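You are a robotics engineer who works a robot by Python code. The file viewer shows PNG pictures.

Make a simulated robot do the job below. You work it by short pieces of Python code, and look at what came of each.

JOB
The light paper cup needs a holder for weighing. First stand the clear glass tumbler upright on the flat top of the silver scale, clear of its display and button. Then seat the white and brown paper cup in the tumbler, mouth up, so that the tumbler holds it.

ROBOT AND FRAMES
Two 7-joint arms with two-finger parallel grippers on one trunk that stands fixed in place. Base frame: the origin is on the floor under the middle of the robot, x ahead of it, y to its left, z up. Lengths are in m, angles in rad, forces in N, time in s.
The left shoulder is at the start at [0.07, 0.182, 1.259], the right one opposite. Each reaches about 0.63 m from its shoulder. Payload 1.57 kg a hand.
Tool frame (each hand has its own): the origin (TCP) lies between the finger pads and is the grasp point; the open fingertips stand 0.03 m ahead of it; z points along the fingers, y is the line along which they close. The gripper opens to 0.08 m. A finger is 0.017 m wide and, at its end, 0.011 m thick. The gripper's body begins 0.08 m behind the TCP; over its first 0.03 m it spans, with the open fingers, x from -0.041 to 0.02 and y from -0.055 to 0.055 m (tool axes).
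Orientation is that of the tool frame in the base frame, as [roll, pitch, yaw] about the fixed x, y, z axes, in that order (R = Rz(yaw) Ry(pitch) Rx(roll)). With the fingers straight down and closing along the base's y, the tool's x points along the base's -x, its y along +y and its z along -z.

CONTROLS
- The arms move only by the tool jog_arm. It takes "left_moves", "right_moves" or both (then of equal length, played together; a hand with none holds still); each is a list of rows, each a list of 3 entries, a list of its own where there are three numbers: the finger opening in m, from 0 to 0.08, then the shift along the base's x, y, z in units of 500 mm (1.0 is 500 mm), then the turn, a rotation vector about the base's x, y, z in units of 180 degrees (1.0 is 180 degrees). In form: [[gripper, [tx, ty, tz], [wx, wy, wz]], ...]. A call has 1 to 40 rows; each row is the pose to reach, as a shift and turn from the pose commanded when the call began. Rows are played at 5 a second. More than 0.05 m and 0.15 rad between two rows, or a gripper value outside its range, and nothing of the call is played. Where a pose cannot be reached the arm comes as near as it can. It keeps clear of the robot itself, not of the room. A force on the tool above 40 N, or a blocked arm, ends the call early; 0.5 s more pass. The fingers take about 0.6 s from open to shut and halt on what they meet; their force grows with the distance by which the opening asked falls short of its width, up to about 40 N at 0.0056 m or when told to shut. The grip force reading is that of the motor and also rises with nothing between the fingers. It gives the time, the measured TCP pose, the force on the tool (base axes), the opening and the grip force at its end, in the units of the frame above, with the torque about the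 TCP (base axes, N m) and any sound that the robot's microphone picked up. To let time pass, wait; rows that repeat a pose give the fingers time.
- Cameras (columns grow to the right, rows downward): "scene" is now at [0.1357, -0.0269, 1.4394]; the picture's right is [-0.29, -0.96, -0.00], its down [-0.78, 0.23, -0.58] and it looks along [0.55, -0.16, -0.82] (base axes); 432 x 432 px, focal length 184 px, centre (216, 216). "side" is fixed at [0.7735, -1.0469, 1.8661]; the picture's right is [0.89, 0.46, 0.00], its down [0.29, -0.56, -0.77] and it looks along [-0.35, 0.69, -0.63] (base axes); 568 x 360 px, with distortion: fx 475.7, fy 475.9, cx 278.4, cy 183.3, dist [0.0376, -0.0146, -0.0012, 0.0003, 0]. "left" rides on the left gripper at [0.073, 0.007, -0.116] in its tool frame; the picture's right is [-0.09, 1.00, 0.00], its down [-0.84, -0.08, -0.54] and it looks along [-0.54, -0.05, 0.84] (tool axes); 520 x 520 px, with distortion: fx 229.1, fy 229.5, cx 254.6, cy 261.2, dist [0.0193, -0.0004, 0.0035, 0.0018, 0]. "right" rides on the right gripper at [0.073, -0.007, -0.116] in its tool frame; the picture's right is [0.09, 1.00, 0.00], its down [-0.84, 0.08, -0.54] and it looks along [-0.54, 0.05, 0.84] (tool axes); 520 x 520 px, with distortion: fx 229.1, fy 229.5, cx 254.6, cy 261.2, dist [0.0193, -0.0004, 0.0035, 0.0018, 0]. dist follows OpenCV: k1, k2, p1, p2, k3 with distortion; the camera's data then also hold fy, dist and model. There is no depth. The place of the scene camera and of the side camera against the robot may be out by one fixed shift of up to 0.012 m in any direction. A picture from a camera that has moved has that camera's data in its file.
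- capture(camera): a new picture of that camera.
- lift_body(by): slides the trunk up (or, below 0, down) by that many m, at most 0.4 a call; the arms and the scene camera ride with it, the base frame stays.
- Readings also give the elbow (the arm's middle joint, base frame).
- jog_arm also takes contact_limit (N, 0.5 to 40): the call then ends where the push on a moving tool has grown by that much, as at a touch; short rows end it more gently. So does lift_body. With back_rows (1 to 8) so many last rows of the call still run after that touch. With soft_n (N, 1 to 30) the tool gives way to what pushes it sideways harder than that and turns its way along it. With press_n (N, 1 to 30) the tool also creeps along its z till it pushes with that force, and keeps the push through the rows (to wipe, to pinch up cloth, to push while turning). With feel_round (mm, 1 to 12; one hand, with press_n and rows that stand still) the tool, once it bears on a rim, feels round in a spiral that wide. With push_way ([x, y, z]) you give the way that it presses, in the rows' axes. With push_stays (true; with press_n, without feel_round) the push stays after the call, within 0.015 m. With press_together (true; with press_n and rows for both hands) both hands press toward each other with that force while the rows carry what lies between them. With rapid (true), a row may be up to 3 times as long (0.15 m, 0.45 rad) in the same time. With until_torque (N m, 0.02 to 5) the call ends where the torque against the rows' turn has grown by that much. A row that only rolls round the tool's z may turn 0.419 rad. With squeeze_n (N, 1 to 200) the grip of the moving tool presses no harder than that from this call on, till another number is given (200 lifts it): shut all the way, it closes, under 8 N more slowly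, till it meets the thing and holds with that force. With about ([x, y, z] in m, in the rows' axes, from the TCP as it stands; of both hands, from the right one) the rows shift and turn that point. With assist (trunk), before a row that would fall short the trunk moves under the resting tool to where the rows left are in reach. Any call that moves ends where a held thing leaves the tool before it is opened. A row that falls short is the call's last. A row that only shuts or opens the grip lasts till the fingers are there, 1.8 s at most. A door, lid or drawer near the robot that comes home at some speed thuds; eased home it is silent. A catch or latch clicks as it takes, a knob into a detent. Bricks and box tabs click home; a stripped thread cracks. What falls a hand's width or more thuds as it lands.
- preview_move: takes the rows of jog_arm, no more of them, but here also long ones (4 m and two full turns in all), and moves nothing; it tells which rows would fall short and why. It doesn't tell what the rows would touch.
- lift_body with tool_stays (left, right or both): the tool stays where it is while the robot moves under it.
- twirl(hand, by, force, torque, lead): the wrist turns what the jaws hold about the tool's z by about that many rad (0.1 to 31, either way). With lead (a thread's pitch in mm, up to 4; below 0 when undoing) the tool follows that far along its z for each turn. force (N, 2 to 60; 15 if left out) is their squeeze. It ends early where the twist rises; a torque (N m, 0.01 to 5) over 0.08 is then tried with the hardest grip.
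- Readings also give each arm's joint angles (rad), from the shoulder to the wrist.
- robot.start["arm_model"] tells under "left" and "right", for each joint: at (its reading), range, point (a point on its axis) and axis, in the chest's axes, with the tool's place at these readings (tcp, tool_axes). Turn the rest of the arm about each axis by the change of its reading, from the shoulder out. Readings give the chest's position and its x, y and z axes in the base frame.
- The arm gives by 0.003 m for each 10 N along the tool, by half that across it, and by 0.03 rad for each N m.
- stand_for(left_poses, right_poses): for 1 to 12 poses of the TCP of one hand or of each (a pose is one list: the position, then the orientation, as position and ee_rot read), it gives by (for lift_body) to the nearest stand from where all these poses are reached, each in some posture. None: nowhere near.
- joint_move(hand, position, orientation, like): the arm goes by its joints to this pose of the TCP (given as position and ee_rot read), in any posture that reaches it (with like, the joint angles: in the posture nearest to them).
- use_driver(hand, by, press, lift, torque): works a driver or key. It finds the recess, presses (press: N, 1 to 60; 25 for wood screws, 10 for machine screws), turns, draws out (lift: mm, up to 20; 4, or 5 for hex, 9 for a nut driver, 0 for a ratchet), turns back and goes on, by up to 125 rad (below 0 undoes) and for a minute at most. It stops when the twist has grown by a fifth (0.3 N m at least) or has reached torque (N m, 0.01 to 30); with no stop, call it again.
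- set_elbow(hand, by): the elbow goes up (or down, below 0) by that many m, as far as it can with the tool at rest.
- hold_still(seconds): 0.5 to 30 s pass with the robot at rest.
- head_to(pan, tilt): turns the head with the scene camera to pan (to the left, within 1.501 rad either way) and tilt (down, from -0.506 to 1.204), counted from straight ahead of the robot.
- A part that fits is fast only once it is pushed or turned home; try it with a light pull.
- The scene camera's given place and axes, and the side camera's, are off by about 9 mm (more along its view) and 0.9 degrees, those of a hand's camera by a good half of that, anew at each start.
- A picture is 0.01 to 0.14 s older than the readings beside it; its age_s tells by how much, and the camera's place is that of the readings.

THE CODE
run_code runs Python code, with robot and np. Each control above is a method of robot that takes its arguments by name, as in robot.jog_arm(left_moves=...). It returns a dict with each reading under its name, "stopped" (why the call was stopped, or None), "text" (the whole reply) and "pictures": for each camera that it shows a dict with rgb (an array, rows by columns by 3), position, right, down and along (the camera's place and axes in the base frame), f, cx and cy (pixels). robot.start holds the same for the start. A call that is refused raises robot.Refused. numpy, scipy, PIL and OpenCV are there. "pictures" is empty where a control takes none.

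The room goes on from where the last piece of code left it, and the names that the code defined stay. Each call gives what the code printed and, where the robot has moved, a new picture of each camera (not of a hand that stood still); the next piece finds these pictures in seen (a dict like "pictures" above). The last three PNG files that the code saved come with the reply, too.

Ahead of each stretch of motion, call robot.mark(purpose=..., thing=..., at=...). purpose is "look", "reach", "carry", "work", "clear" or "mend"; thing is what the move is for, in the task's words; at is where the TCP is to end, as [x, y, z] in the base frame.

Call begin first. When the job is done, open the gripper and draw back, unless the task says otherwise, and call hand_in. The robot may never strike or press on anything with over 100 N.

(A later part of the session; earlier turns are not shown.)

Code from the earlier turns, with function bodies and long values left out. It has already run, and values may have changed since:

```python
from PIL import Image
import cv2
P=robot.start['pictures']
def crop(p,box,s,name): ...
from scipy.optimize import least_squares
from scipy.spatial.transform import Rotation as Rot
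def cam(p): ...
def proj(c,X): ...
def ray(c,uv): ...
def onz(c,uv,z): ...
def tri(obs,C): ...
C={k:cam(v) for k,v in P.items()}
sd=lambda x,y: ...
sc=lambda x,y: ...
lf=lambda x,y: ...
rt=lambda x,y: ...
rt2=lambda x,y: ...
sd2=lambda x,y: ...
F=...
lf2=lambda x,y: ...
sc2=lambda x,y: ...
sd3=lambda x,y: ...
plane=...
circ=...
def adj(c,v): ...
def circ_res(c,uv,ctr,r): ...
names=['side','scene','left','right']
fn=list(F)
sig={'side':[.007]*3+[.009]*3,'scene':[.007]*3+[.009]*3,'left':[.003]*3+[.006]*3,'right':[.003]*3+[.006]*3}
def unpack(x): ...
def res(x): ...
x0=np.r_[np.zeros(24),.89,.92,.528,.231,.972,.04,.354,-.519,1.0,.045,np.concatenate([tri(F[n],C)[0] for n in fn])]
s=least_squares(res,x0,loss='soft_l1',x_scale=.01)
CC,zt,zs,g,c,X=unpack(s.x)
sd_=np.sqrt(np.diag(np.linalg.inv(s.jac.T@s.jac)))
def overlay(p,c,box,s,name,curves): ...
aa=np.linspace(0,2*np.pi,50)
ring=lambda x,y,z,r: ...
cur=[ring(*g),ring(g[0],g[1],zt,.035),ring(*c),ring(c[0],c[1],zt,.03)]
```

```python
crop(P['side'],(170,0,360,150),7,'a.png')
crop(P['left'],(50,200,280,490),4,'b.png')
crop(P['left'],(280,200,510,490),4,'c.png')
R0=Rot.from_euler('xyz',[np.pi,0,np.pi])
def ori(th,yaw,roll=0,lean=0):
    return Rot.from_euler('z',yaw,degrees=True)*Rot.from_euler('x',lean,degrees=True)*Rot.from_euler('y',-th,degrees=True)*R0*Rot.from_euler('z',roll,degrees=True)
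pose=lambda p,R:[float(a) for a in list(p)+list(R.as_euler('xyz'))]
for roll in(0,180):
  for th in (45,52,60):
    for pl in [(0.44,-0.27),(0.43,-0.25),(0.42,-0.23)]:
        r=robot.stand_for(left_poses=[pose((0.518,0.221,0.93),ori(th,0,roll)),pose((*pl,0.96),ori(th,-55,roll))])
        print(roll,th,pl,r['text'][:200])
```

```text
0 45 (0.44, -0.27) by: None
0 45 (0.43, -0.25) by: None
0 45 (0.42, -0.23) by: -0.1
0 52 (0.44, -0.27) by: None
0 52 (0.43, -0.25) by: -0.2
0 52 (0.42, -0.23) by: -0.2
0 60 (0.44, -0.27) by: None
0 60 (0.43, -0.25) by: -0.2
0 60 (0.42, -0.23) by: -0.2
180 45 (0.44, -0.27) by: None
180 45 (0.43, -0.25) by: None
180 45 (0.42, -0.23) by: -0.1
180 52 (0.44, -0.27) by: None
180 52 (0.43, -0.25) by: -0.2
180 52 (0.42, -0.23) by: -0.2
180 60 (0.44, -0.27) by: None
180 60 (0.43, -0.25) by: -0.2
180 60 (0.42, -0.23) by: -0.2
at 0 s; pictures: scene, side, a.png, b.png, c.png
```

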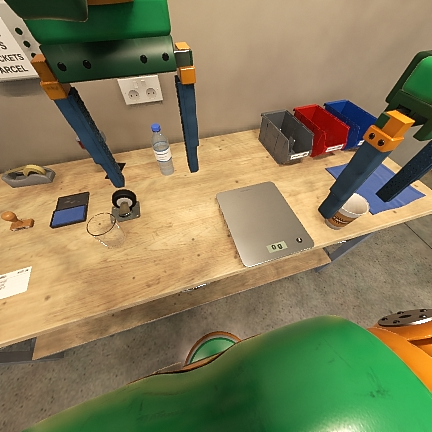

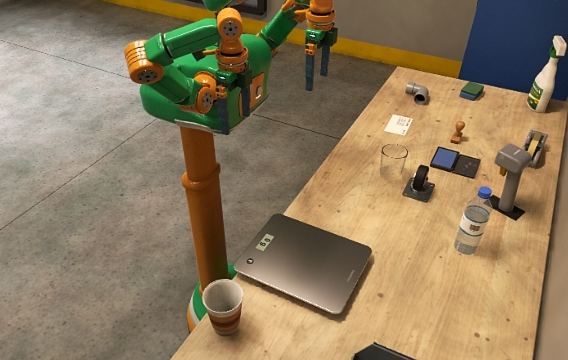

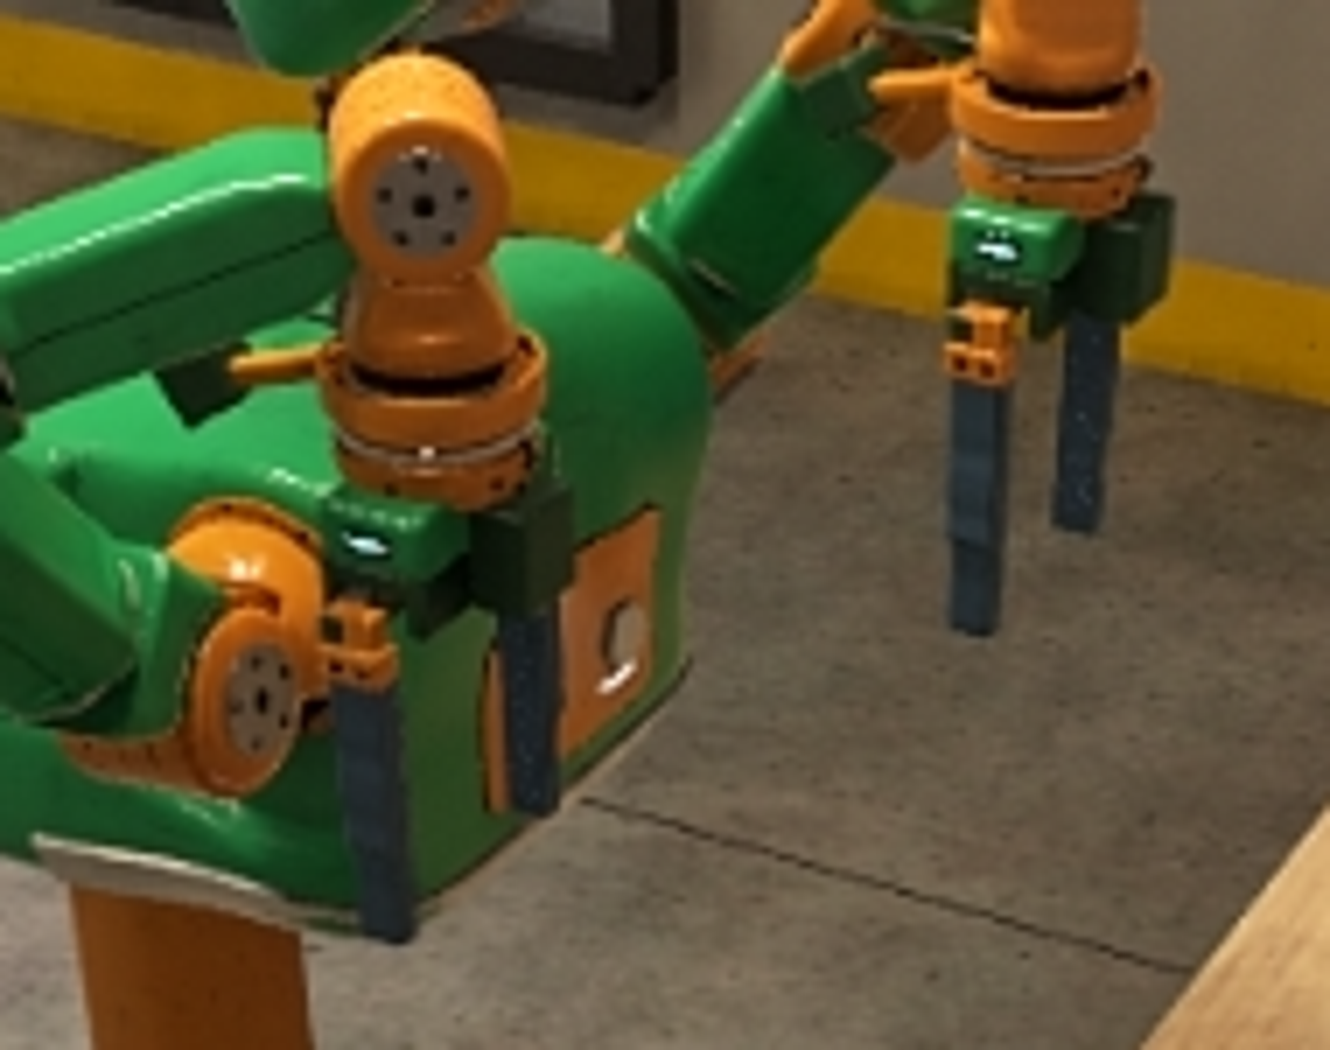

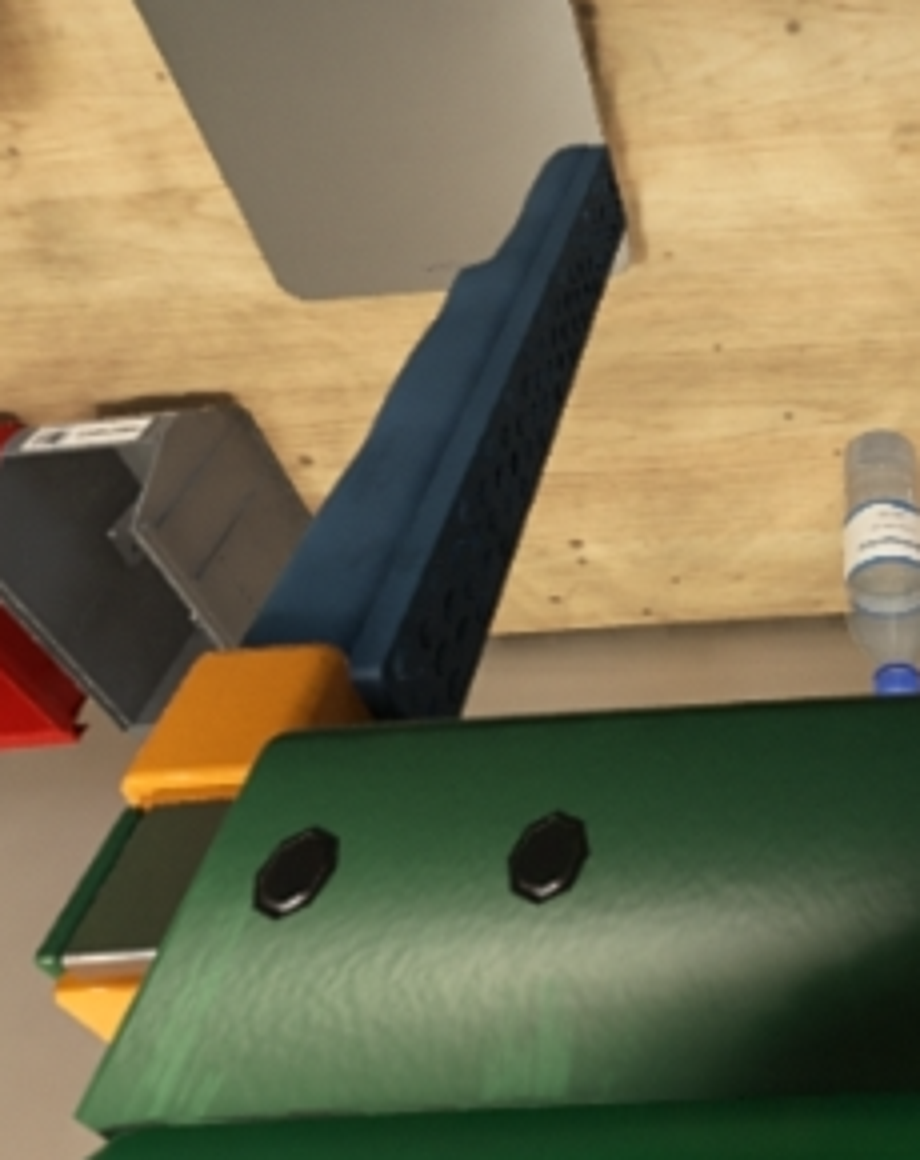

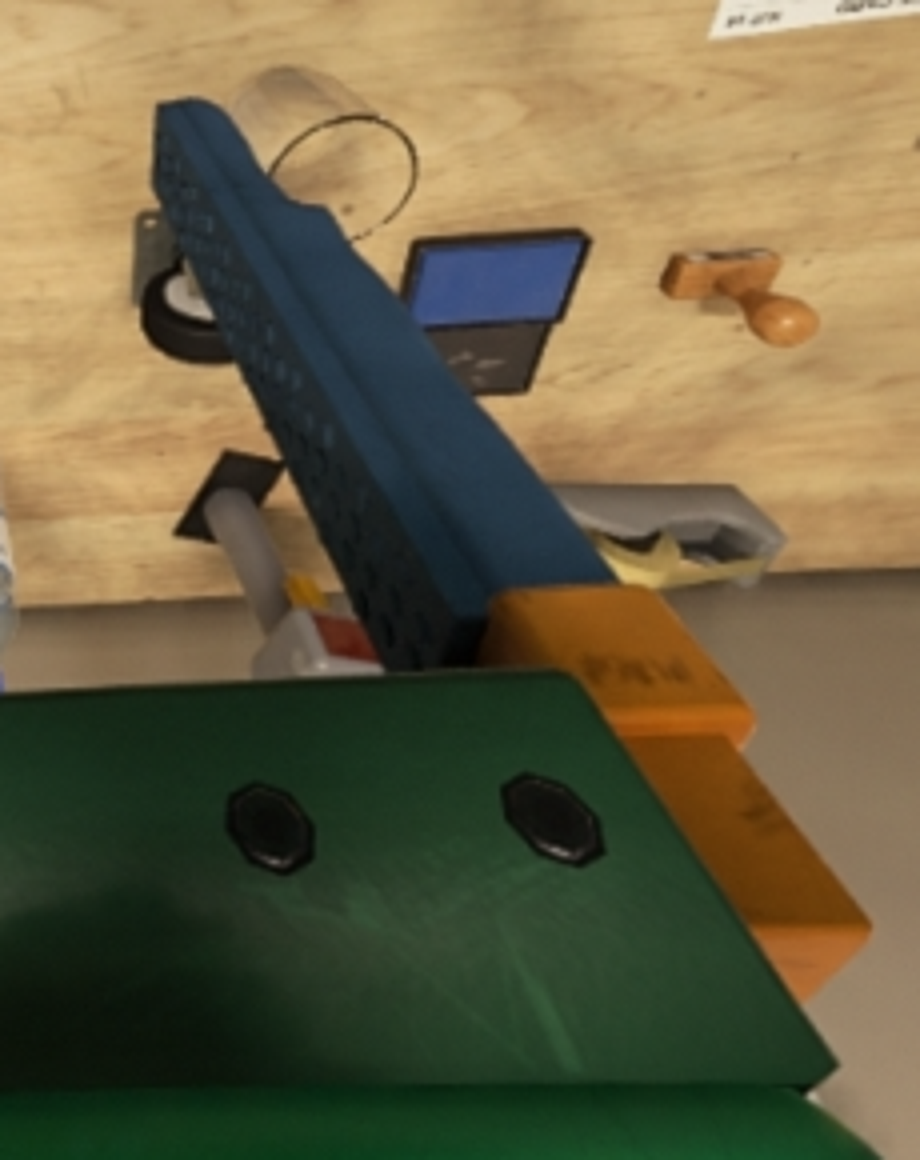

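```python
crop(P['right'],(10,190,240,480),4,'b.png')
crop(P['right'],(270,190,500,480),4,'c.png')
def toolcam(p,pos,rot):
    c=cam(p);Rt=Rot.from_euler('xyz',rot).as_matrix();c['t']=Rt.T@(c['t']-pos);c['R']=Rt.T@c['R'];return c
S=robot.start
TC={h:toolcam(P[h],S[h+'_position'],S[h+'_ee_rot']) for h in('left','right')}
tips=np.array([[.0085,-.04,.03],[-.0085,-.04,.03],[.0085,.04,.03],[-.0085,.04,.03]])
for h in TC: print(TC[h]['t'],proj(TC[h],tips))
lb=lambda x,y:(50+x/4,200+y/4);lc=lambda x,y:(280+x/4,200+y/4)
print(lb(607,147),lb(626,225),lc(156,103),lc(152,188))
```

```text
[ 0.0741047   0.00738673 -0.1162216 ] [[196.11969519 231.74109016]
 [201.3563258  252.5348049 ]
 [311.19181035 221.95848507]
 [310.21685547 243.83185448]]
[ 0.07299696 -0.00495851 -0.11600804] [[194.27085987 220.23197199]
 [195.40626318 242.28782356]
 [310.0575983  230.1533378 ]
 [304.89004922 251.16856997]]
(201.75, 236.75) (206.5, 256.25) (319.0, 225.75) (318.0, 247.0)
at 0 s; pictures: b.png, c.png
```

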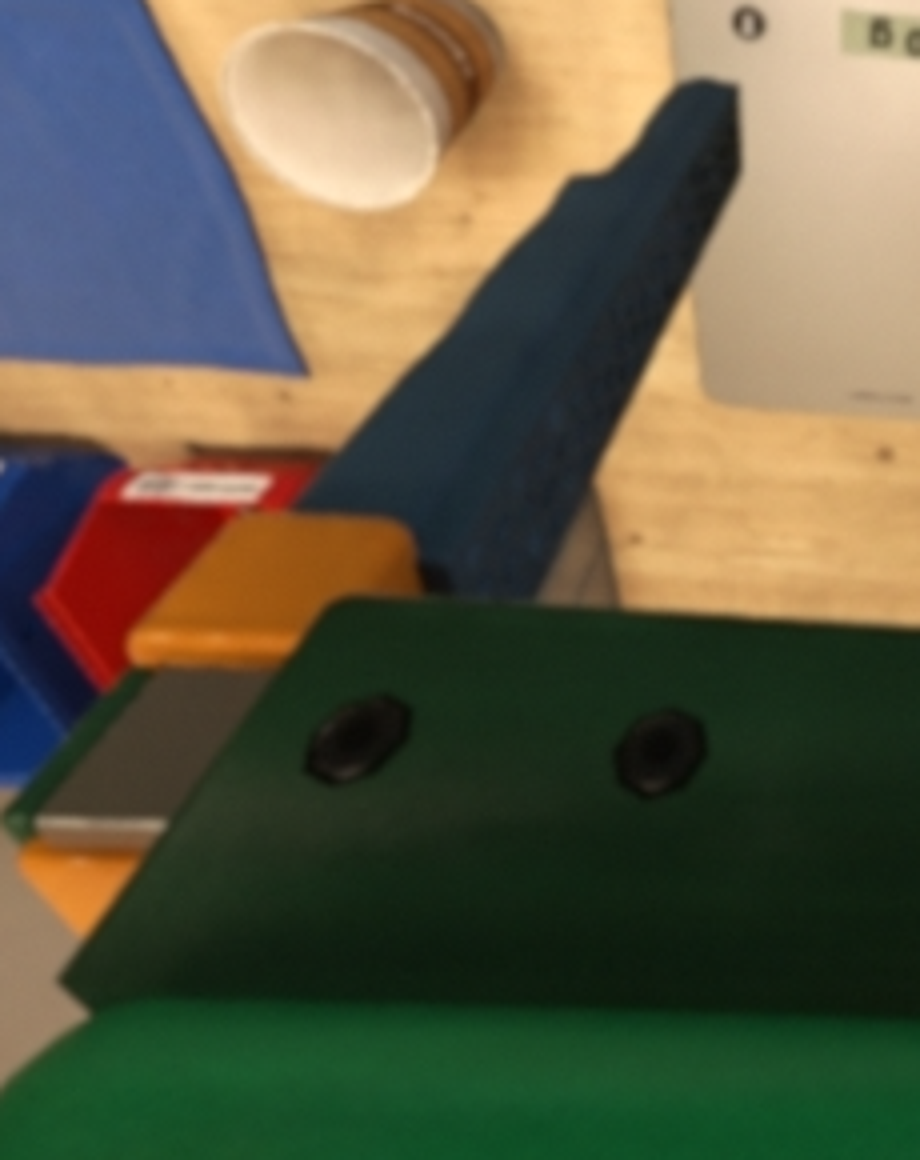

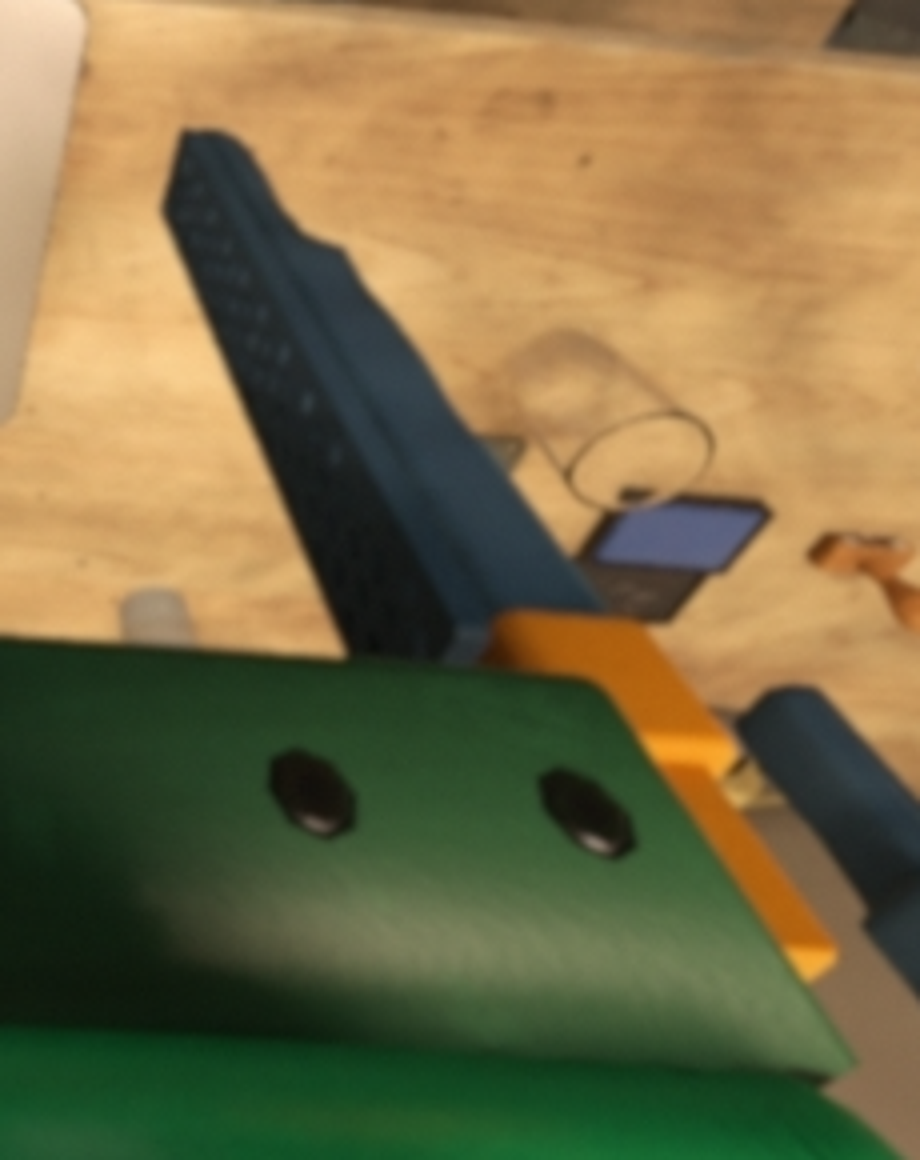

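```python
rb=lambda x,y:(10+x/4,190+y/4);rc=lambda x,y:(270+x/4,190+y/4)
HO={'left':dict(tips=[lb(607,147),lb(626,225),lc(156,103),lc(152,188)],edge=[lb(462,712),lc(386,668)],sym=[(lb(296,872),lc(552,820)),(lb(548,857),lc(270,828)),(lb(76,1114),lc(838,1066)),(lb(460,268),lc(327,207))]),
'right':dict(tips=[rb(738,86),rb(742,174),rc(183,128),rc(163,208)],edge=[rb(534,600),rc(349,657)],sym=[(rb(358,739),rc(587,813)),(rb(660,753),rc(312,793)),(rb(57,979),rc(859,1069)),(rb(569,177),rc(344,250))])}
def hres(x):
    r=[x[:12]/np.array(([.003]*3+[.006]*3)*2),[(x[12]-.0085)/.0007,(x[13]-.04)/.0004,(x[14]-.03)/.002,(x[15]-.0085)/.001]]
    w,o,L,w2=x[12:16];Q=x[16:].reshape(-1,3)
    for i,h in enumerate(HO):
        c=adj(TC[h],x[6*i:6*i+6])
        r.append(((proj(c,[[w,-o,L],[-w,-o,L],[w,o,L],[-w,o,L]])-HO[h]['tips'])/.5).ravel())
        for sg,uv in zip((-1,1),HO[h]['edge']):
            a,b=proj(c,[[-w2,sg*o,-.05],[-w2,sg*o,-.07]]);t=(b-a)/np.linalg.norm(b-a);e=uv-a;r.append([(e[0]*t[1]-e[1]*t[0])/.5])
        for q,uv in zip(Q,HO[h]['sym']): r.append(((proj(c,[q*[1,-1,1],q])-uv)/.5).ravel())
    return np.concatenate(r)
hs=least_squares(hres,np.r_[np.zeros(12),.0085,.04,.03,.0085,.02,.033,-.09,.02,.018,-.09,.02,.04,-.1,.0085,.055,0],x_scale=.01)
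print(hs.cost,hs.x[:12].reshape(2,6).round(4),hs.x[12:].round(4),hs.fun.round(1))
TCc={h:adj(TC[h],hs.x[6*i:6*i+6]) for i,h in enumerate(HO)}
print([TCc[h]['t'] for h in TCc])
def res2(y):
    x=y[:len(x0)];return np.r_[res(x),hres(np.r_[x[12:24],y[len(x0):]])[12:]]
s2=least_squares(res2,np.r_[s.x,hs.x[12:]],loss='soft_l1',x_scale=.01);CC,zt,zs,g,c,X=unpack(s2.x[:len(x0)])
print(s2.cost);print(s2.x[:24].reshape(4,6).round(4));print(zt,zs,g,c,s2.x[len(x0):].round(4))
```

```text
13.715932803141705 [[-0.0047 -0.0016  0.001   0.0041 -0.0005  0.0028]
 [-0.0016  0.0051  0.0046 -0.0052 -0.0036 -0.0032]] [ 0.008   0.0404  0.0288  0.0083  0.0196  0.0325 -0.0888  0.0199  0.0177
 -0.0889  0.0189  0.0389 -0.0984  0.0066  0.0553 -0.0054] [-1.6 -0.5  0.3  0.7 -0.1  0.5 -0.5  1.7  1.5 -0.9 -0.6 -0.5 -0.8  1.
 -0.6 -0.2  0.  -0.7 -0.  -0.6  0.8  0.9  0.3 -0.4  0.7  0.4  0.3 -0.3
 -0.1 -0.3  0.1 -0.1 -0.2  0.1 -0.   0.7 -0.  -0.2  0.   0.9  0.5 -0.1
  0.8 -0.5  0.9 -0.7  0.3  0.3 -0.5  1.9 -0.   0.3 -0.   0.   0.3  0.5
 -0.2 -0.3  0.1  0.3 -0.1  0.3 -0.1 -0.8 -0.1  0.6 -0.5 -1.4]
[array([ 0.0752701 ,  0.00281331, -0.11450504]), array([ 0.06612246, -0.00590717, -0.11494243])]
24.995353673721702
[[ 0.0065 -0.0027  0.0077 -0.0014 -0.0141 -0.0074]
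 [-0.0039 -0.0042 -0.0005 -0.0029 -0.0005  0.0047]
 [-0.0046 -0.0022  0.0013 -0.0003 -0.0008  0.0037]
 [-0.0019  0.0049  0.0047 -0.0055 -0.001  -0.0048]]
0.8976440747448058 0.9288157667583566 [0.51824473 0.21640746 0.9877102  0.03924493] [ 0.35738766 -0.51927557  1.00943027  0.04529578] [ 0.008   0.0403  0.0287  0.008   0.0188  0.0332 -0.088   0.0188  0.0182
 -0.088   0.0182  0.0396 -0.0979  0.0074  0.0547 -0.0064]
at 0 s; pictures: none, as the robot has not moved
```

```python
cmd={h:[np.array(S[h+'_position']),Rot.from_euler('xyz',S[h+'_ee_rot'])] for h in('left','right')}
def rows(h,pts,dz=0):
    p0,R_=cmd[h]
    return [[float(w),((np.array(p)+[0,0,dz]-p0)/.5).tolist(),((R*R_.inv()).as_rotvec()/np.pi).tolist()] for w,p,R in pts]
TH=56
for dz in(.12,.16,.2):
  for yaw2 in (-45,-55):
    Rg=ori(TH,-10);pg=np.array([.518,.216,zt+.037]);zg=Rg.apply([0,0,1]);Rp=ori(TH,yaw2);pp=np.array([.43,-.245,zs+.037])
    pts=[(.08,pg-.09*zg,Rg),(.08,pg,Rg),(.08,pg+[-.01,-.02,.07],Rg),(.08,pp+[0,0,.04],Rp),(.08,pp,Rp),(.08,pp-.1*Rp.apply([0,0,1]),Rp)]
    print(dz,yaw2,robot.preview_move(left_moves=rows('left',pts,dz))['text'])
```

```text
0.12 -45 every row is in reach
0.12 -55 every row is in reach
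0.16 -45 every row is in reach
0.16 -55 every row is in reach
0.2 -45 every row is in reach
0.2 -55 every row is in reach
at 0 s; pictures: scene, side
```

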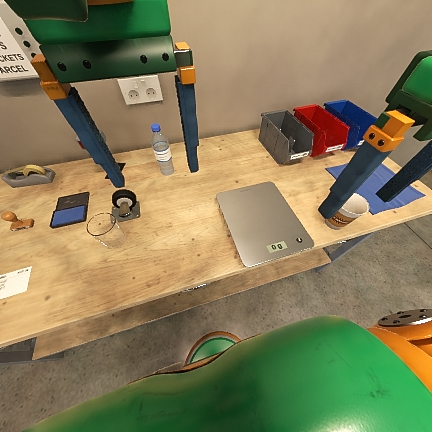

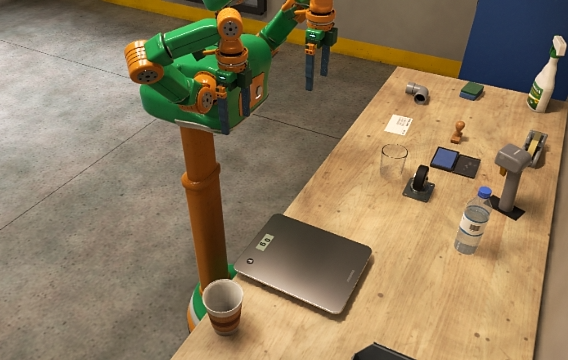

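```python
for dz in(.10,.12,.15):
    Rc=ori(0,40,0,-7);u=np.array([np.cos(np.radians(130)),np.sin(np.radians(130)),0])
    pc=np.array([.357,-.519,1.009+.005])+.044*u; pq=np.array([.43,-.25,zs+.09+.112+.005+.015])+.044*u
    pts=[(.04,pc+[0,0,.06]+.007*u,Rc),(.04,pc,Rc),(0,pc+[0,0,.04],Rc),(0,pc+[0.01,0.1,.13],Rc),(0,pq,Rc),(0,pq-[0,0,.09],Rc)]
    print(dz,robot.preview_move(right_moves=rows('right',pts,dz))['text'])
    for pl in [(.43,-.25),(.435,-.26),(.44,-.27)]:
        Rp=ori(TH,-50);pp=np.array([*pl,zs+.037])
        pts=[(.08,pg-.09*zg,Rg),(.08,pg,Rg),(.08,pg+[-.01,-.02,.07],Rg),(.08,pp+[0,0,.04],Rp),(.08,pp,Rp),(.08,pp-.1*Rp.apply([0,0,1]),Rp)]
        print('  ',pl,robot.preview_move(left_moves=rows('left',pts,dz))['text'])
```

```text
0.1 right hand would fall short: row 1, 2, 3, 4, 5, 6 (row 1: joint 6, 7 at its end (1 is at the shoulder); short by 0.174 m and 0.436 rad; another posture of the arm reaches the last pose; with assist the robot looks for a place from which the rows are in reach)
   (0.43, -0.25) every row is in reach
   (0.435, -0.26) left hand would fall short: row 4, 5 (row 4: joint 2 at its end (1 is at the shoulder); short by 0.008 m and 0.017 rad; another posture of the arm reaches the last pose; with assist the robot looks for a place from which the rows are in reach)
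   (0.44, -0.27) left hand would fall short: row 4, 5 (row 4: joint 2 at its end (1 is at the shoulder); short by 0.021 m and 0.035 rad; another posture of the arm reaches the last pose; with assist the robot looks for a place from which the rows are in reach)
0.12 right hand would fall short: row 1, 2, 3, 4, 5, 6 (row 1: the arm would meet the robot's body; short by 0.173 m and 0.436 rad; another posture of the arm reaches the last pose; with assist the robot looks for a place from which the rows are in reach)
   (0.43, -0.25) every row is in reach
   (0.435, -0.26) left hand would fall short: row 4, 5 (row 4: joint 2 at its end (1 is at the shoulder); short by 0.007 m and 0.017 rad; another posture of the arm reaches the last pose; with assist the robot looks for a place from which the rows are in reach)
   (0.44, -0.27) left hand would fall short: row 4, 5 (row 4: joint 2 at its end (1 is at the shoulder); short by 0.021 m and 0.035 rad; another posture of the arm reaches the last pose; with assist the robot looks for a place from which the rows are in reach)
0.15 right hand would fall short: row 1, 2, 3, 4, 5, 6 (row 1: joint 6, 7 at its end (1 is at the shoulder); short by 0.173 m and 0.454 rad; another posture of the arm reaches the last pose; with assist the robot looks for a place from which the rows are in reach)
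   (0.43, -0.25) every row is in reach
   (0.435, -0.26) left hand would fall short: row 4, 5 (row 4: joint 2 at its end (1 is at the shoulder); short by 0.007 m and 0.017 rad; another posture of the arm reaches the last pose; with assist the robot looks for a place from which the rows are in reach)
   (0.44, -0.27) left hand would fall short: row 4, 5 (row 4: joint 2 at its end (1 is at the shoulder); short by 0.021 m and 0.035 rad; another posture of the arm reaches the last pose; with assist the robot looks for a place from which the rows are in reach)
at 0 s; pictures: scene, side
```

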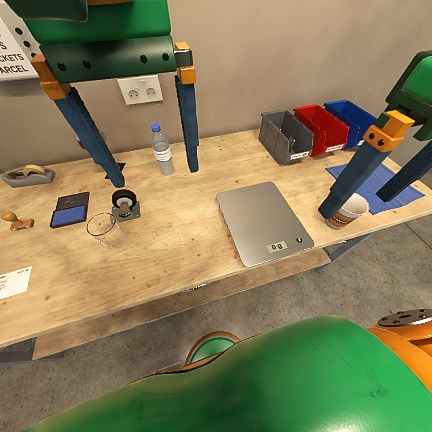

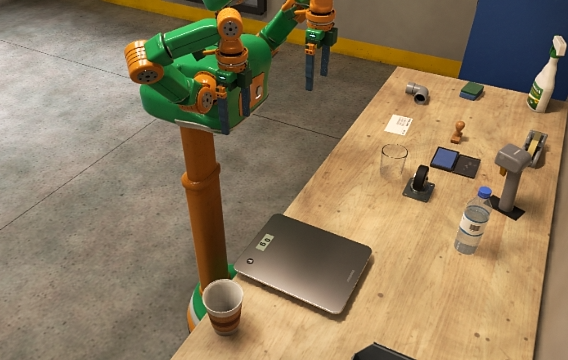

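```python
for dz in(.10,.12):
  for yaw,sg in [(0,1),(-15,1),(-90,-1),(-105,-1),(-120,-1),(-140,-1)]:
    Rc=ori(0,yaw,0,-7*sg);an=np.radians(90+yaw);u=sg*np.array([np.cos(an),np.sin(an),0])
    pc=np.array([.357,-.519,1.009+.005])+.044*u; pq=np.array([.43,-.25,zs+.09+.112+.005+.015])+.044*u
    pts=[(.04,pc+[0,0,.06]+.007*u,Rc),(.04,pc,Rc),(0,pc+[0,0,.04],Rc),(0,pc+[0.01,0.1,.13],Rc),(0,pq,Rc),(0,pq-[0,0,.09],Rc)]
    print(dz,yaw,robot.preview_move(right_moves=rows('right',pts,dz))['text'][:170])
```

```text
0.1 0 right hand would fall short: row 1, 2, 3, 4, 5, 6 (row 1: joint 6, 7 at its end (1 is at the shoulder); short by 0.1 m and 0.035 rad; another posture of the arm reaches t
0.1 -15 right hand would fall short: row 1, 2, 3, 4, 5, 6 (row 1: joint 7 at its end (1 is at the shoulder); short by 0.068 m and 0.07 rad; another posture of the arm reaches the
0.1 -90 every row is in reach
0.1 -105 every row is in reach
0.1 -120 every row is in reach
0.1 -140 every row is in reach
0.12 0 right hand would fall short: row 1, 2, 3, 4, 5, 6 (row 1: joint 6, 7 at its end (1 is at the shoulder); short by 0.105 m and 0.035 rad; another posture of the arm reaches
0.12 -15 right hand would fall short: row 1, 2, 3, 4, 5, 6 (row 1: joint 6, 7 at its end (1 is at the shoulder); short by 0.073 m and 0.07 rad; another posture of the arm reaches 
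0.12 -90 every row is in reach
0.12 -105 every row is in reach
0.12 -120 every row is in reach
0.12 -140 right hand would fall short: row 5 (row 5: joint 2, 6 at its end (1 is at the shoulder); short by 0.008 m and 0.0 rad; another posture of the arm reaches the last pose; w
at 0 s; pictures: scene, side
```

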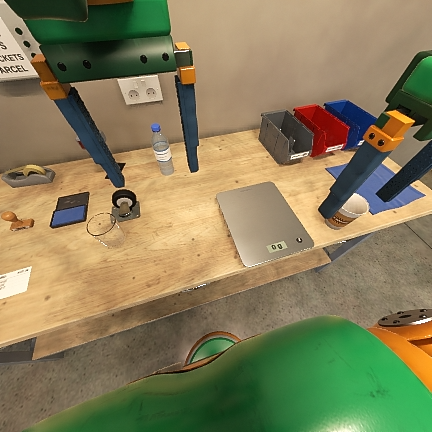

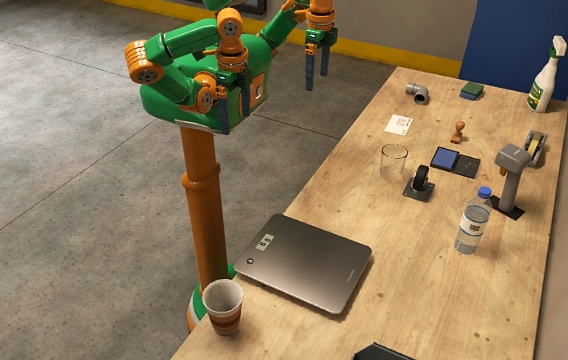

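```python
from scipy.spatial.transform import Slerp
from scipy.special import comb
wid={'left':.08,'right':.08}
def path(h,ctrl,R1,w1,n=None,vmax=.04,wmax=.12,rs=(0,1)):
    p0,R_=cmd[h];Q=np.array([p0]+[np.array(q,float) for q in ctrl]);m=len(Q)-1
    t=np.linspace(0,1,400);B=sum((comb(m,i)*t**i*(1-t)**(m-i))[:,None]*Q[i] for i in range(m+1))
    L=np.r_[0,np.cumsum(np.linalg.norm(np.diff(B,axis=0),axis=1))];rv=(R1*R_.inv()).as_rotvec()
    if n is None:n=int(np.ceil(1.5*max(L[-1]/vmax,np.linalg.norm(rv)/wmax/(rs[1]-rs[0]),.6)))
    out=[]
    for k in range(1,n+1):
        e=k/n;e=e*e*(3-2*e)
        p=np.array([np.interp(e*L[-1],L,B[:,j]) for j in range(3)])
        out.append((wid[h]+(w1-wid[h])*e,p,Rot.from_rotvec(rv*np.clip((e-rs[0])/(rs[1]-rs[0]),0,1))*R_))
    return out
def go(L=None,R=None,**kw):
    a={}
    if L:a['left_moves']=rows('left',L)
    if R:a['right_moves']=rows('right',R)
    r=robot.jog_arm(**a,**kw)
    for h,q in(('left',L),('right',R)):
        if q:
            wid[h]=q[-1][0]
            cmd[h]=[np.array(q[-1][1]),q[-1][2]] if not r['stopped'] else [np.array(r[h+'_position']),Rot.from_euler('xyz',r[h+'_ee_rot'])]
    print(r['text']);return r
pre=pg-.095*zg
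robot.mark(purpose='reach',thing='clear glass tumbler',at=pg.tolist())
r=robot.lift_body(by=-.10);print(r['text'])
for h in cmd:cmd[h][0]=cmd[h][0]-[0,0,.1]
L=path('left',[pre-.12*zg,pre],Rg,.08)
pv=robot.preview_move(left_moves=rows('left',L))['text'];print(len(L),pv)
if 'every row' in pv:r=go(L)
```

```text
time_s: 1.8
left_position: [0.329, -0.0006, 1.2126]
left_ee_rot: [3.141, -0.002, -3.14]
left_contact_force: [-0.3, 0.0, 0.3]
left_wrist_torque: [0.0, 0.01, -0.05]
left_width: 0.08
left_grasp_force: 0.0
left_joint angles: [2.478, -0.15, -1.878, 0.672, -0.654, 2.007, -2.248]
left_elbow: [0.2051, 0.1273, 1.3258]
right_position: [0.2311, -0.2361, 1.1872]
right_ee_rot: [3.14, -0.002, -3.14]
right_contact_force: [1.6, -1.1, 0.5]
right_wrist_torque: [-0.02, 0.03, 0.0]
right_width: 0.08
right_grasp_force: 0.1
right_joint angles: [0.12, 2.323, 0.585, 1.834, -0.6, 1.881, -2.522]
right_elbow: [0.0697, -0.3327, 1.3192]
trunk travel left (down, up): [-0.796, 0.144]
chest position: [0.0033, -0.0011, 1.158]
chest axes: [[1.0, 0.0, -0.0016], [0.0, 1.0, 0.0014], [0.0016, -0.0014, 1.0]]
head pan, tilt: [-0.291, 0.955]
14 every row is in reach
time_s: 5.1
left_position: [0.4415, 0.2314, 0.9877]
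left_ee_rot: [-3.132, 0.977, 2.975]
left_contact_force: [0.1, 0.0, -0.1]
left_wrist_torque: [0.02, 0.01, 0.03]
left_width: 0.08
left_grasp_force: 0.0
left_joint angles: [1.868, 1.408, -2.164, 2.258, -2.676, 0.696, -1.894]
left_elbow: [0.1267, 0.392, 1.1616]
right_position: [0.2288, -0.2348, 1.1871]
right_ee_rot: [-3.141, -0.002, 3.141]
right_contact_force: [0.3, 0.3, 0.1]
right_wrist_torque: [0.05, 0.04, -0.01]
right_width: 0.08
right_grasp_force: 0.1
right_joint angles: [0.122, 2.327, 0.581, 1.827, -0.599, 1.885, -2.525]
right_elbow: [0.0685, -0.3358, 1.3169]
left joints allow a turn about the tool's z of: [1.222, -5.061]
trunk travel left (down, up): [-0.796, 0.144]
chest position: [0.002, -0.0003, 1.1573]
chest axes: [[1.0, 0.0, -0.0014], [0.0, 1.0, -0.0002], [0.0014, 0.0002, 1.0]]
head pan, tilt: [-0.291, 0.955]
at 5 s; pictures: scene, right, left, side
```

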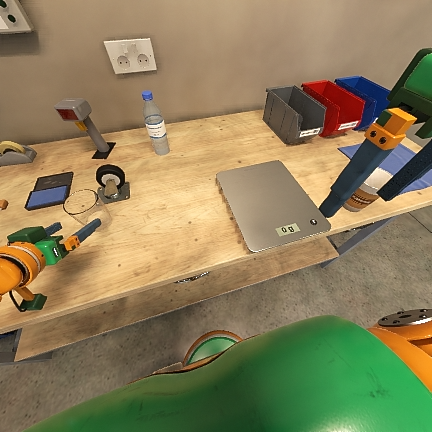

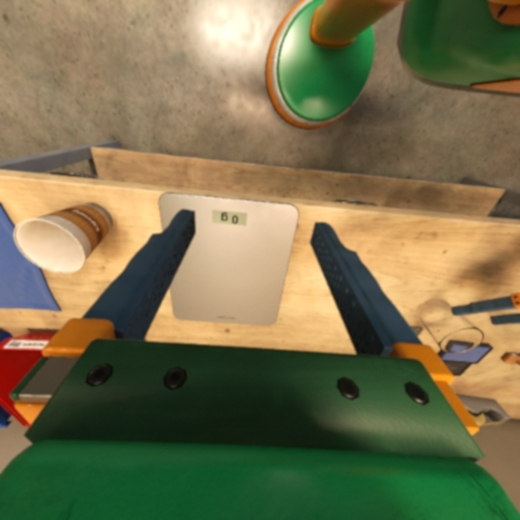

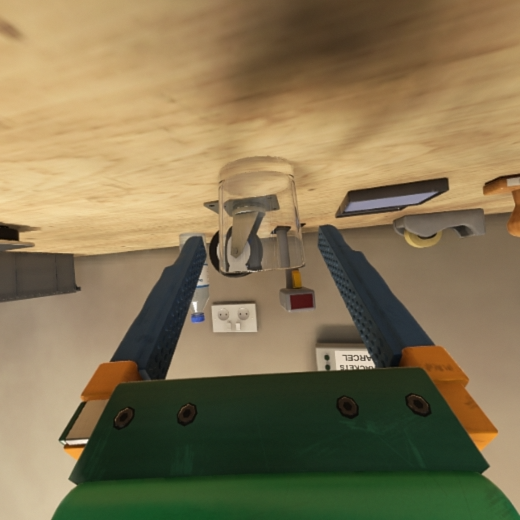

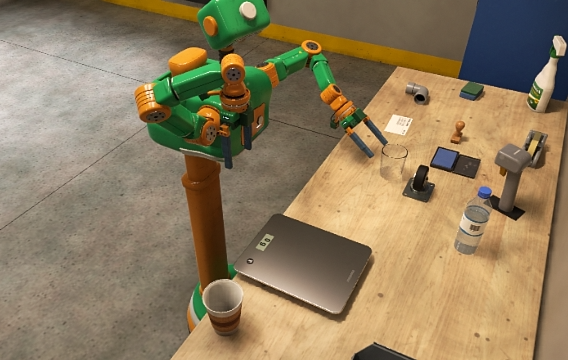

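```python
P1=dict(seen);r1=r
ADJ={n:s2.x[6*i:6*i+6] for i,n in enumerate(names)}
cc=lambda n,p:adj(cam(p),ADJ[n])
for h in('left','right'):
    tc=toolcam(P1[h],r[h+'_position'],r[h+'_ee_rot']);print(tc['t'],Rot.from_matrix(TC[h]['R'].T@tc['R']).as_rotvec())
print(cmd['left'][0],cmd['left'][1].as_euler('xyz'))
crop(P1['left'],(195,140,335,290),8,'a.png')
overlay(P1['left'],cc('left',P1['left']),(195,140,335,290),8,'b.png',[ring(*g),ring(g[0],g[1],zt,.034)]);
```

```text
[ 0.07433399  0.00624257 -0.11679152] [0.00091112 0.00135497 0.00085536]
[ 0.07172897 -0.00631127 -0.11625305] [-0.00213022  0.00153551 -0.00137513]
[0.44043795 0.22967628 0.9877674 ] [3.14159265 0.97738438 2.96705973]
at 5 s; pictures: a.png, b.png
```

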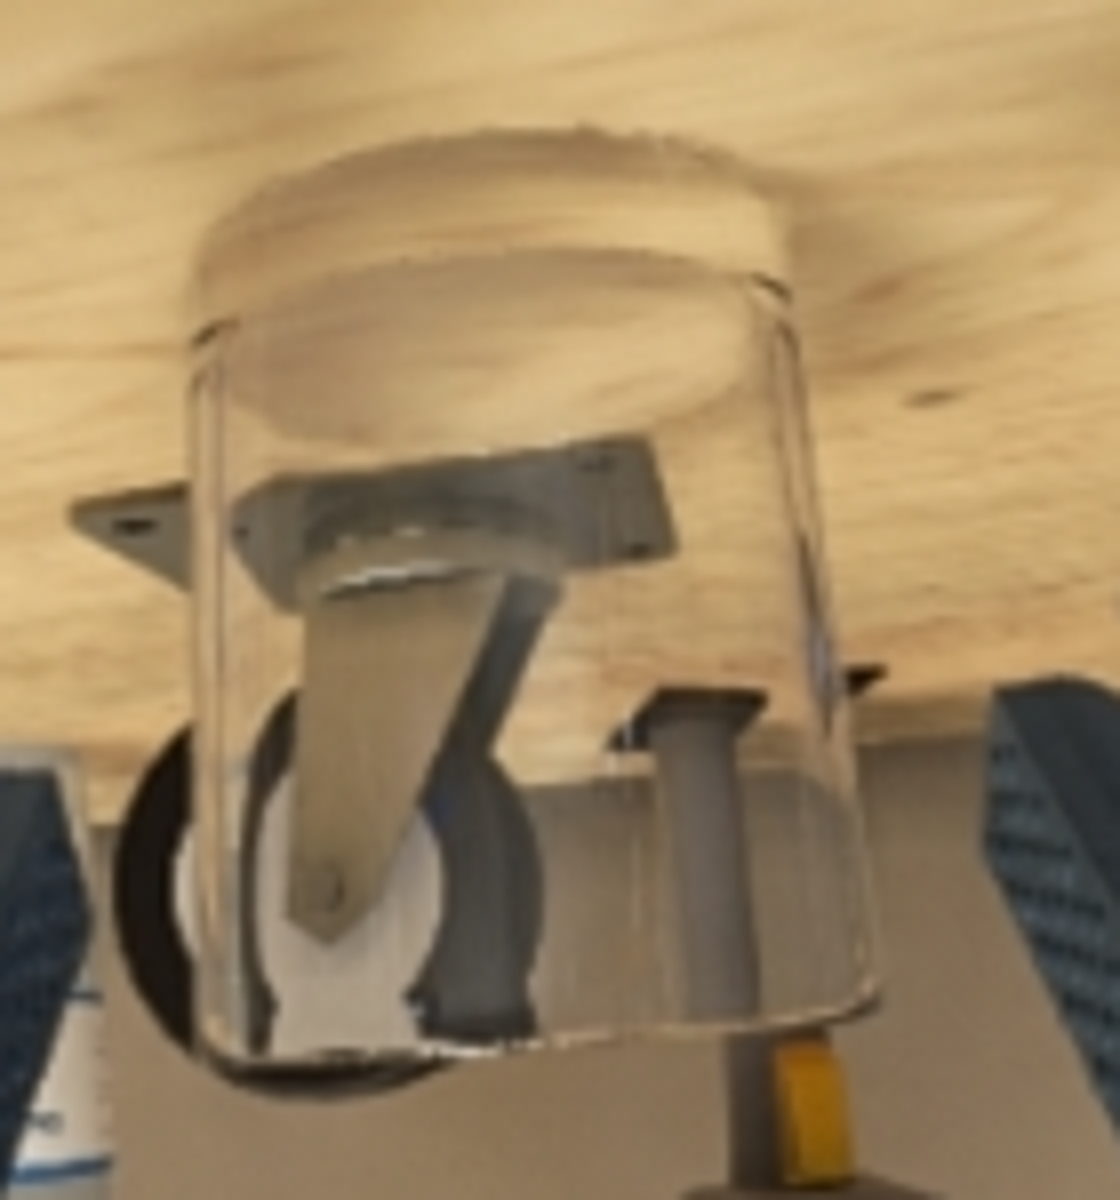

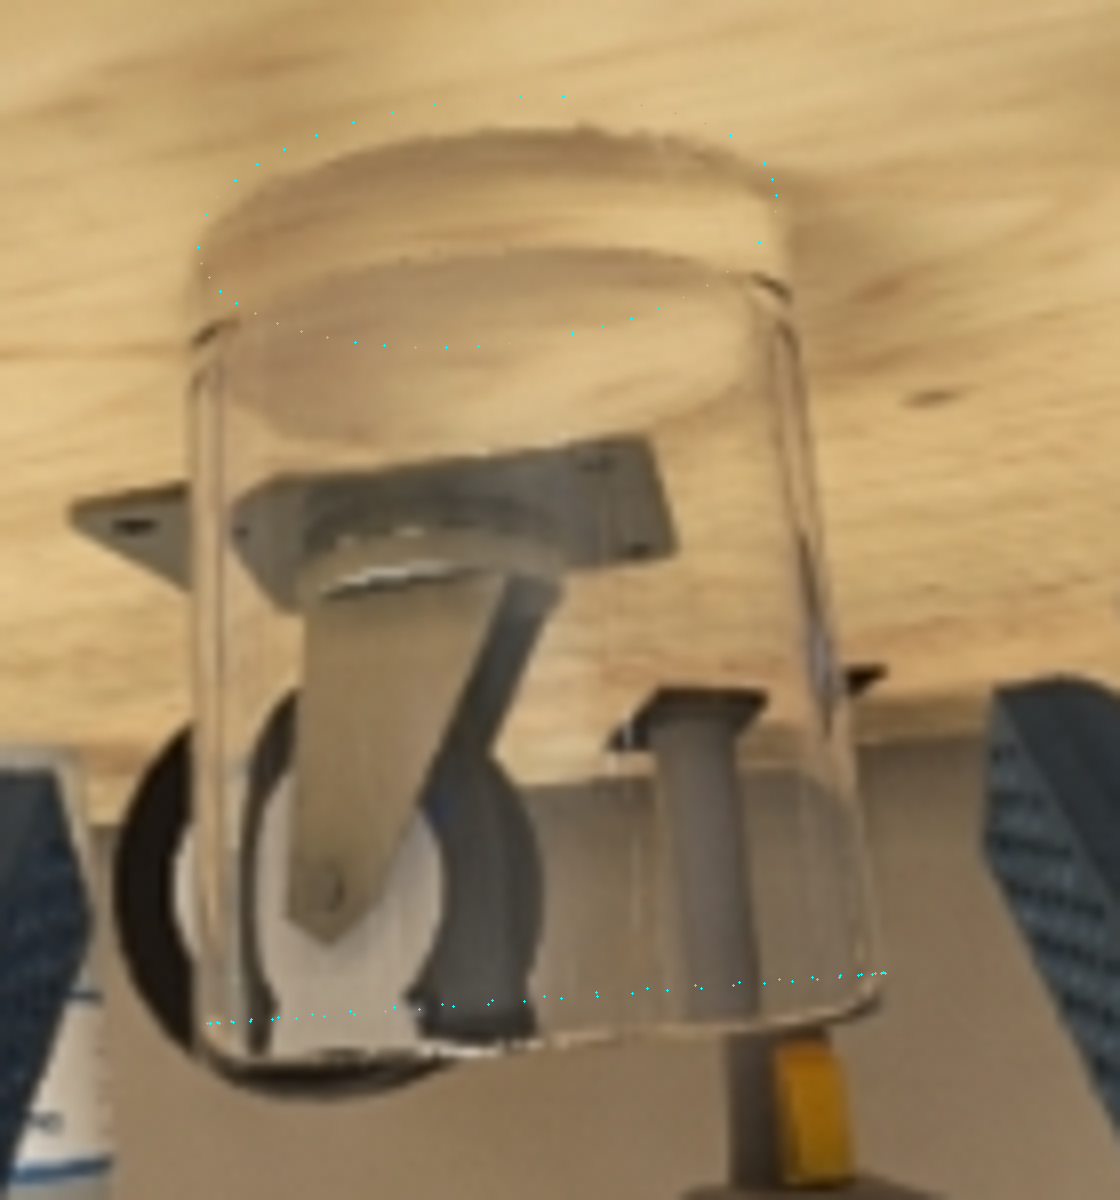

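```python
TCc={h:adj(TC[h],ADJ[h]) for h in HO}
def toolpose(h,p):
    c=cc(h,p);R=c['R']@TCc[h]['R'].T;return c['t']-R@TCc[h]['t'],Rot.from_matrix(R)
def sil_res(c,uv,x,y,z0,r0,k):
    out=[]
    for d in ray(c,uv):
        t=np.linspace(.03,1.4,14000);Xs=c['t']+t[:,None]*d
        out.append(np.min(np.hypot(Xs[:,0]-x,Xs[:,1]-y)-(r0+k*(Xs[:,2]-z0))))
    return np.array(out)
q=lambda L:[(195+x/8,140+y/8) for x,y in L]
sil=q([(191,380),(189,500),(190,580),(192,740),(194,900),(195,1030),(795,320),(822,520),(846,680),(864,830),(880,990)])
base=q([(215,225),(290,172),(400,138),(520,128),(640,135),(720,155)])
cl=cc('left',P1['left']);tp,tR=toolpose('left',P1['left']);print(tp,tR.as_euler('xyz'))
for gx in(.513,.518,.523):
    f=lambda v:np.r_[sil_res(cl,sil,gx,v[0],v[1],v[2],v[3])*1000,circ_res(cl,base,np.array([gx,v[0],v[1]]),v[2]-.0005)*.5]
    o=least_squares(f,[.216,.9,.034,.05],x_scale=.01,diff_step=1e-4);v=o.x
    print(gx,v.round(4),np.abs(o.fun).max().round(2),'tool',tR.inv().apply(np.array([gx,v[0],v[1]+.036])-tp).round(4))
```

```text
[0.44075118 0.23056962 0.98772235] [-3.13366774  0.97623935  2.97501361]
0.513 [0.2168 0.903  0.0341 0.0549] 0.6 tool [-0.0008 -0.0009  0.0882]
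0.518 [0.2158 0.9009 0.0349 0.0549] 0.62 tool [-0.0019 -0.001   0.0936]
0.523 [0.2148 0.8988 0.0357 0.0549] 0.63 tool [-0.0031 -0.0011  0.099 ]
at 5 s; pictures: none, as the robot has not moved
```

```python
zt=.901;zs=zt+.031
pg=np.array([.518,.2152,zt+.036])
robot.mark(purpose='reach',thing='clear glass tumbler',at=pg.tolist())
r=go(path('left',[pg],Rg,.08,n=9))
p=robot.capture(camera='left')['pictures']['left'];crop(p,(130,170,400,400),4,'a.png');print(toolpose('left',p)[0])
```

```text
time_s: 8.1
left_position: [0.5161, 0.2185, 0.9387]
left_ee_rot: [-3.135, 0.974, 2.972]
left_contact_force: [-0.3, 0.2, -0.1]
left_wrist_torque: [0.01, 0.02, 0.0]
left_width: 0.08
left_grasp_force: 0.1
left_joint angles: [1.489, 1.045, -1.934, 1.78, -2.808, 0.55, -1.744]
left_elbow: [0.1974, 0.3593, 1.1412]
right_position: [0.229, -0.2349, 1.187]
right_ee_rot: [3.14, -0.002, 3.141]
right_contact_force: [0.6, -0.2, -1.1]
right_wrist_torque: [0.03, 0.02, 0.02]
right_width: 0.08
right_grasp_force: 0.0
right_joint angles: [0.127, 2.325, 0.576, 1.834, -0.599, 1.881, -2.525]
right_elbow: [0.0683, -0.3335, 1.3169]
left joints allow a turn about the tool's z of: [1.396, -6.283]
trunk travel left (down, up): [-0.796, 0.144]
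chest position: [0.0005, -0.0003, 1.1584]
chest axes: [[1.0, 0.0, -0.0019], [0.0, 1.0, -0.0001], [0.0019, 0.0001, 1.0]]
head pan, tilt: [-0.291, 0.955]
[0.51592673 0.21701033 0.93764818]
at 8 s; pictures: scene, left, side, a.png
```

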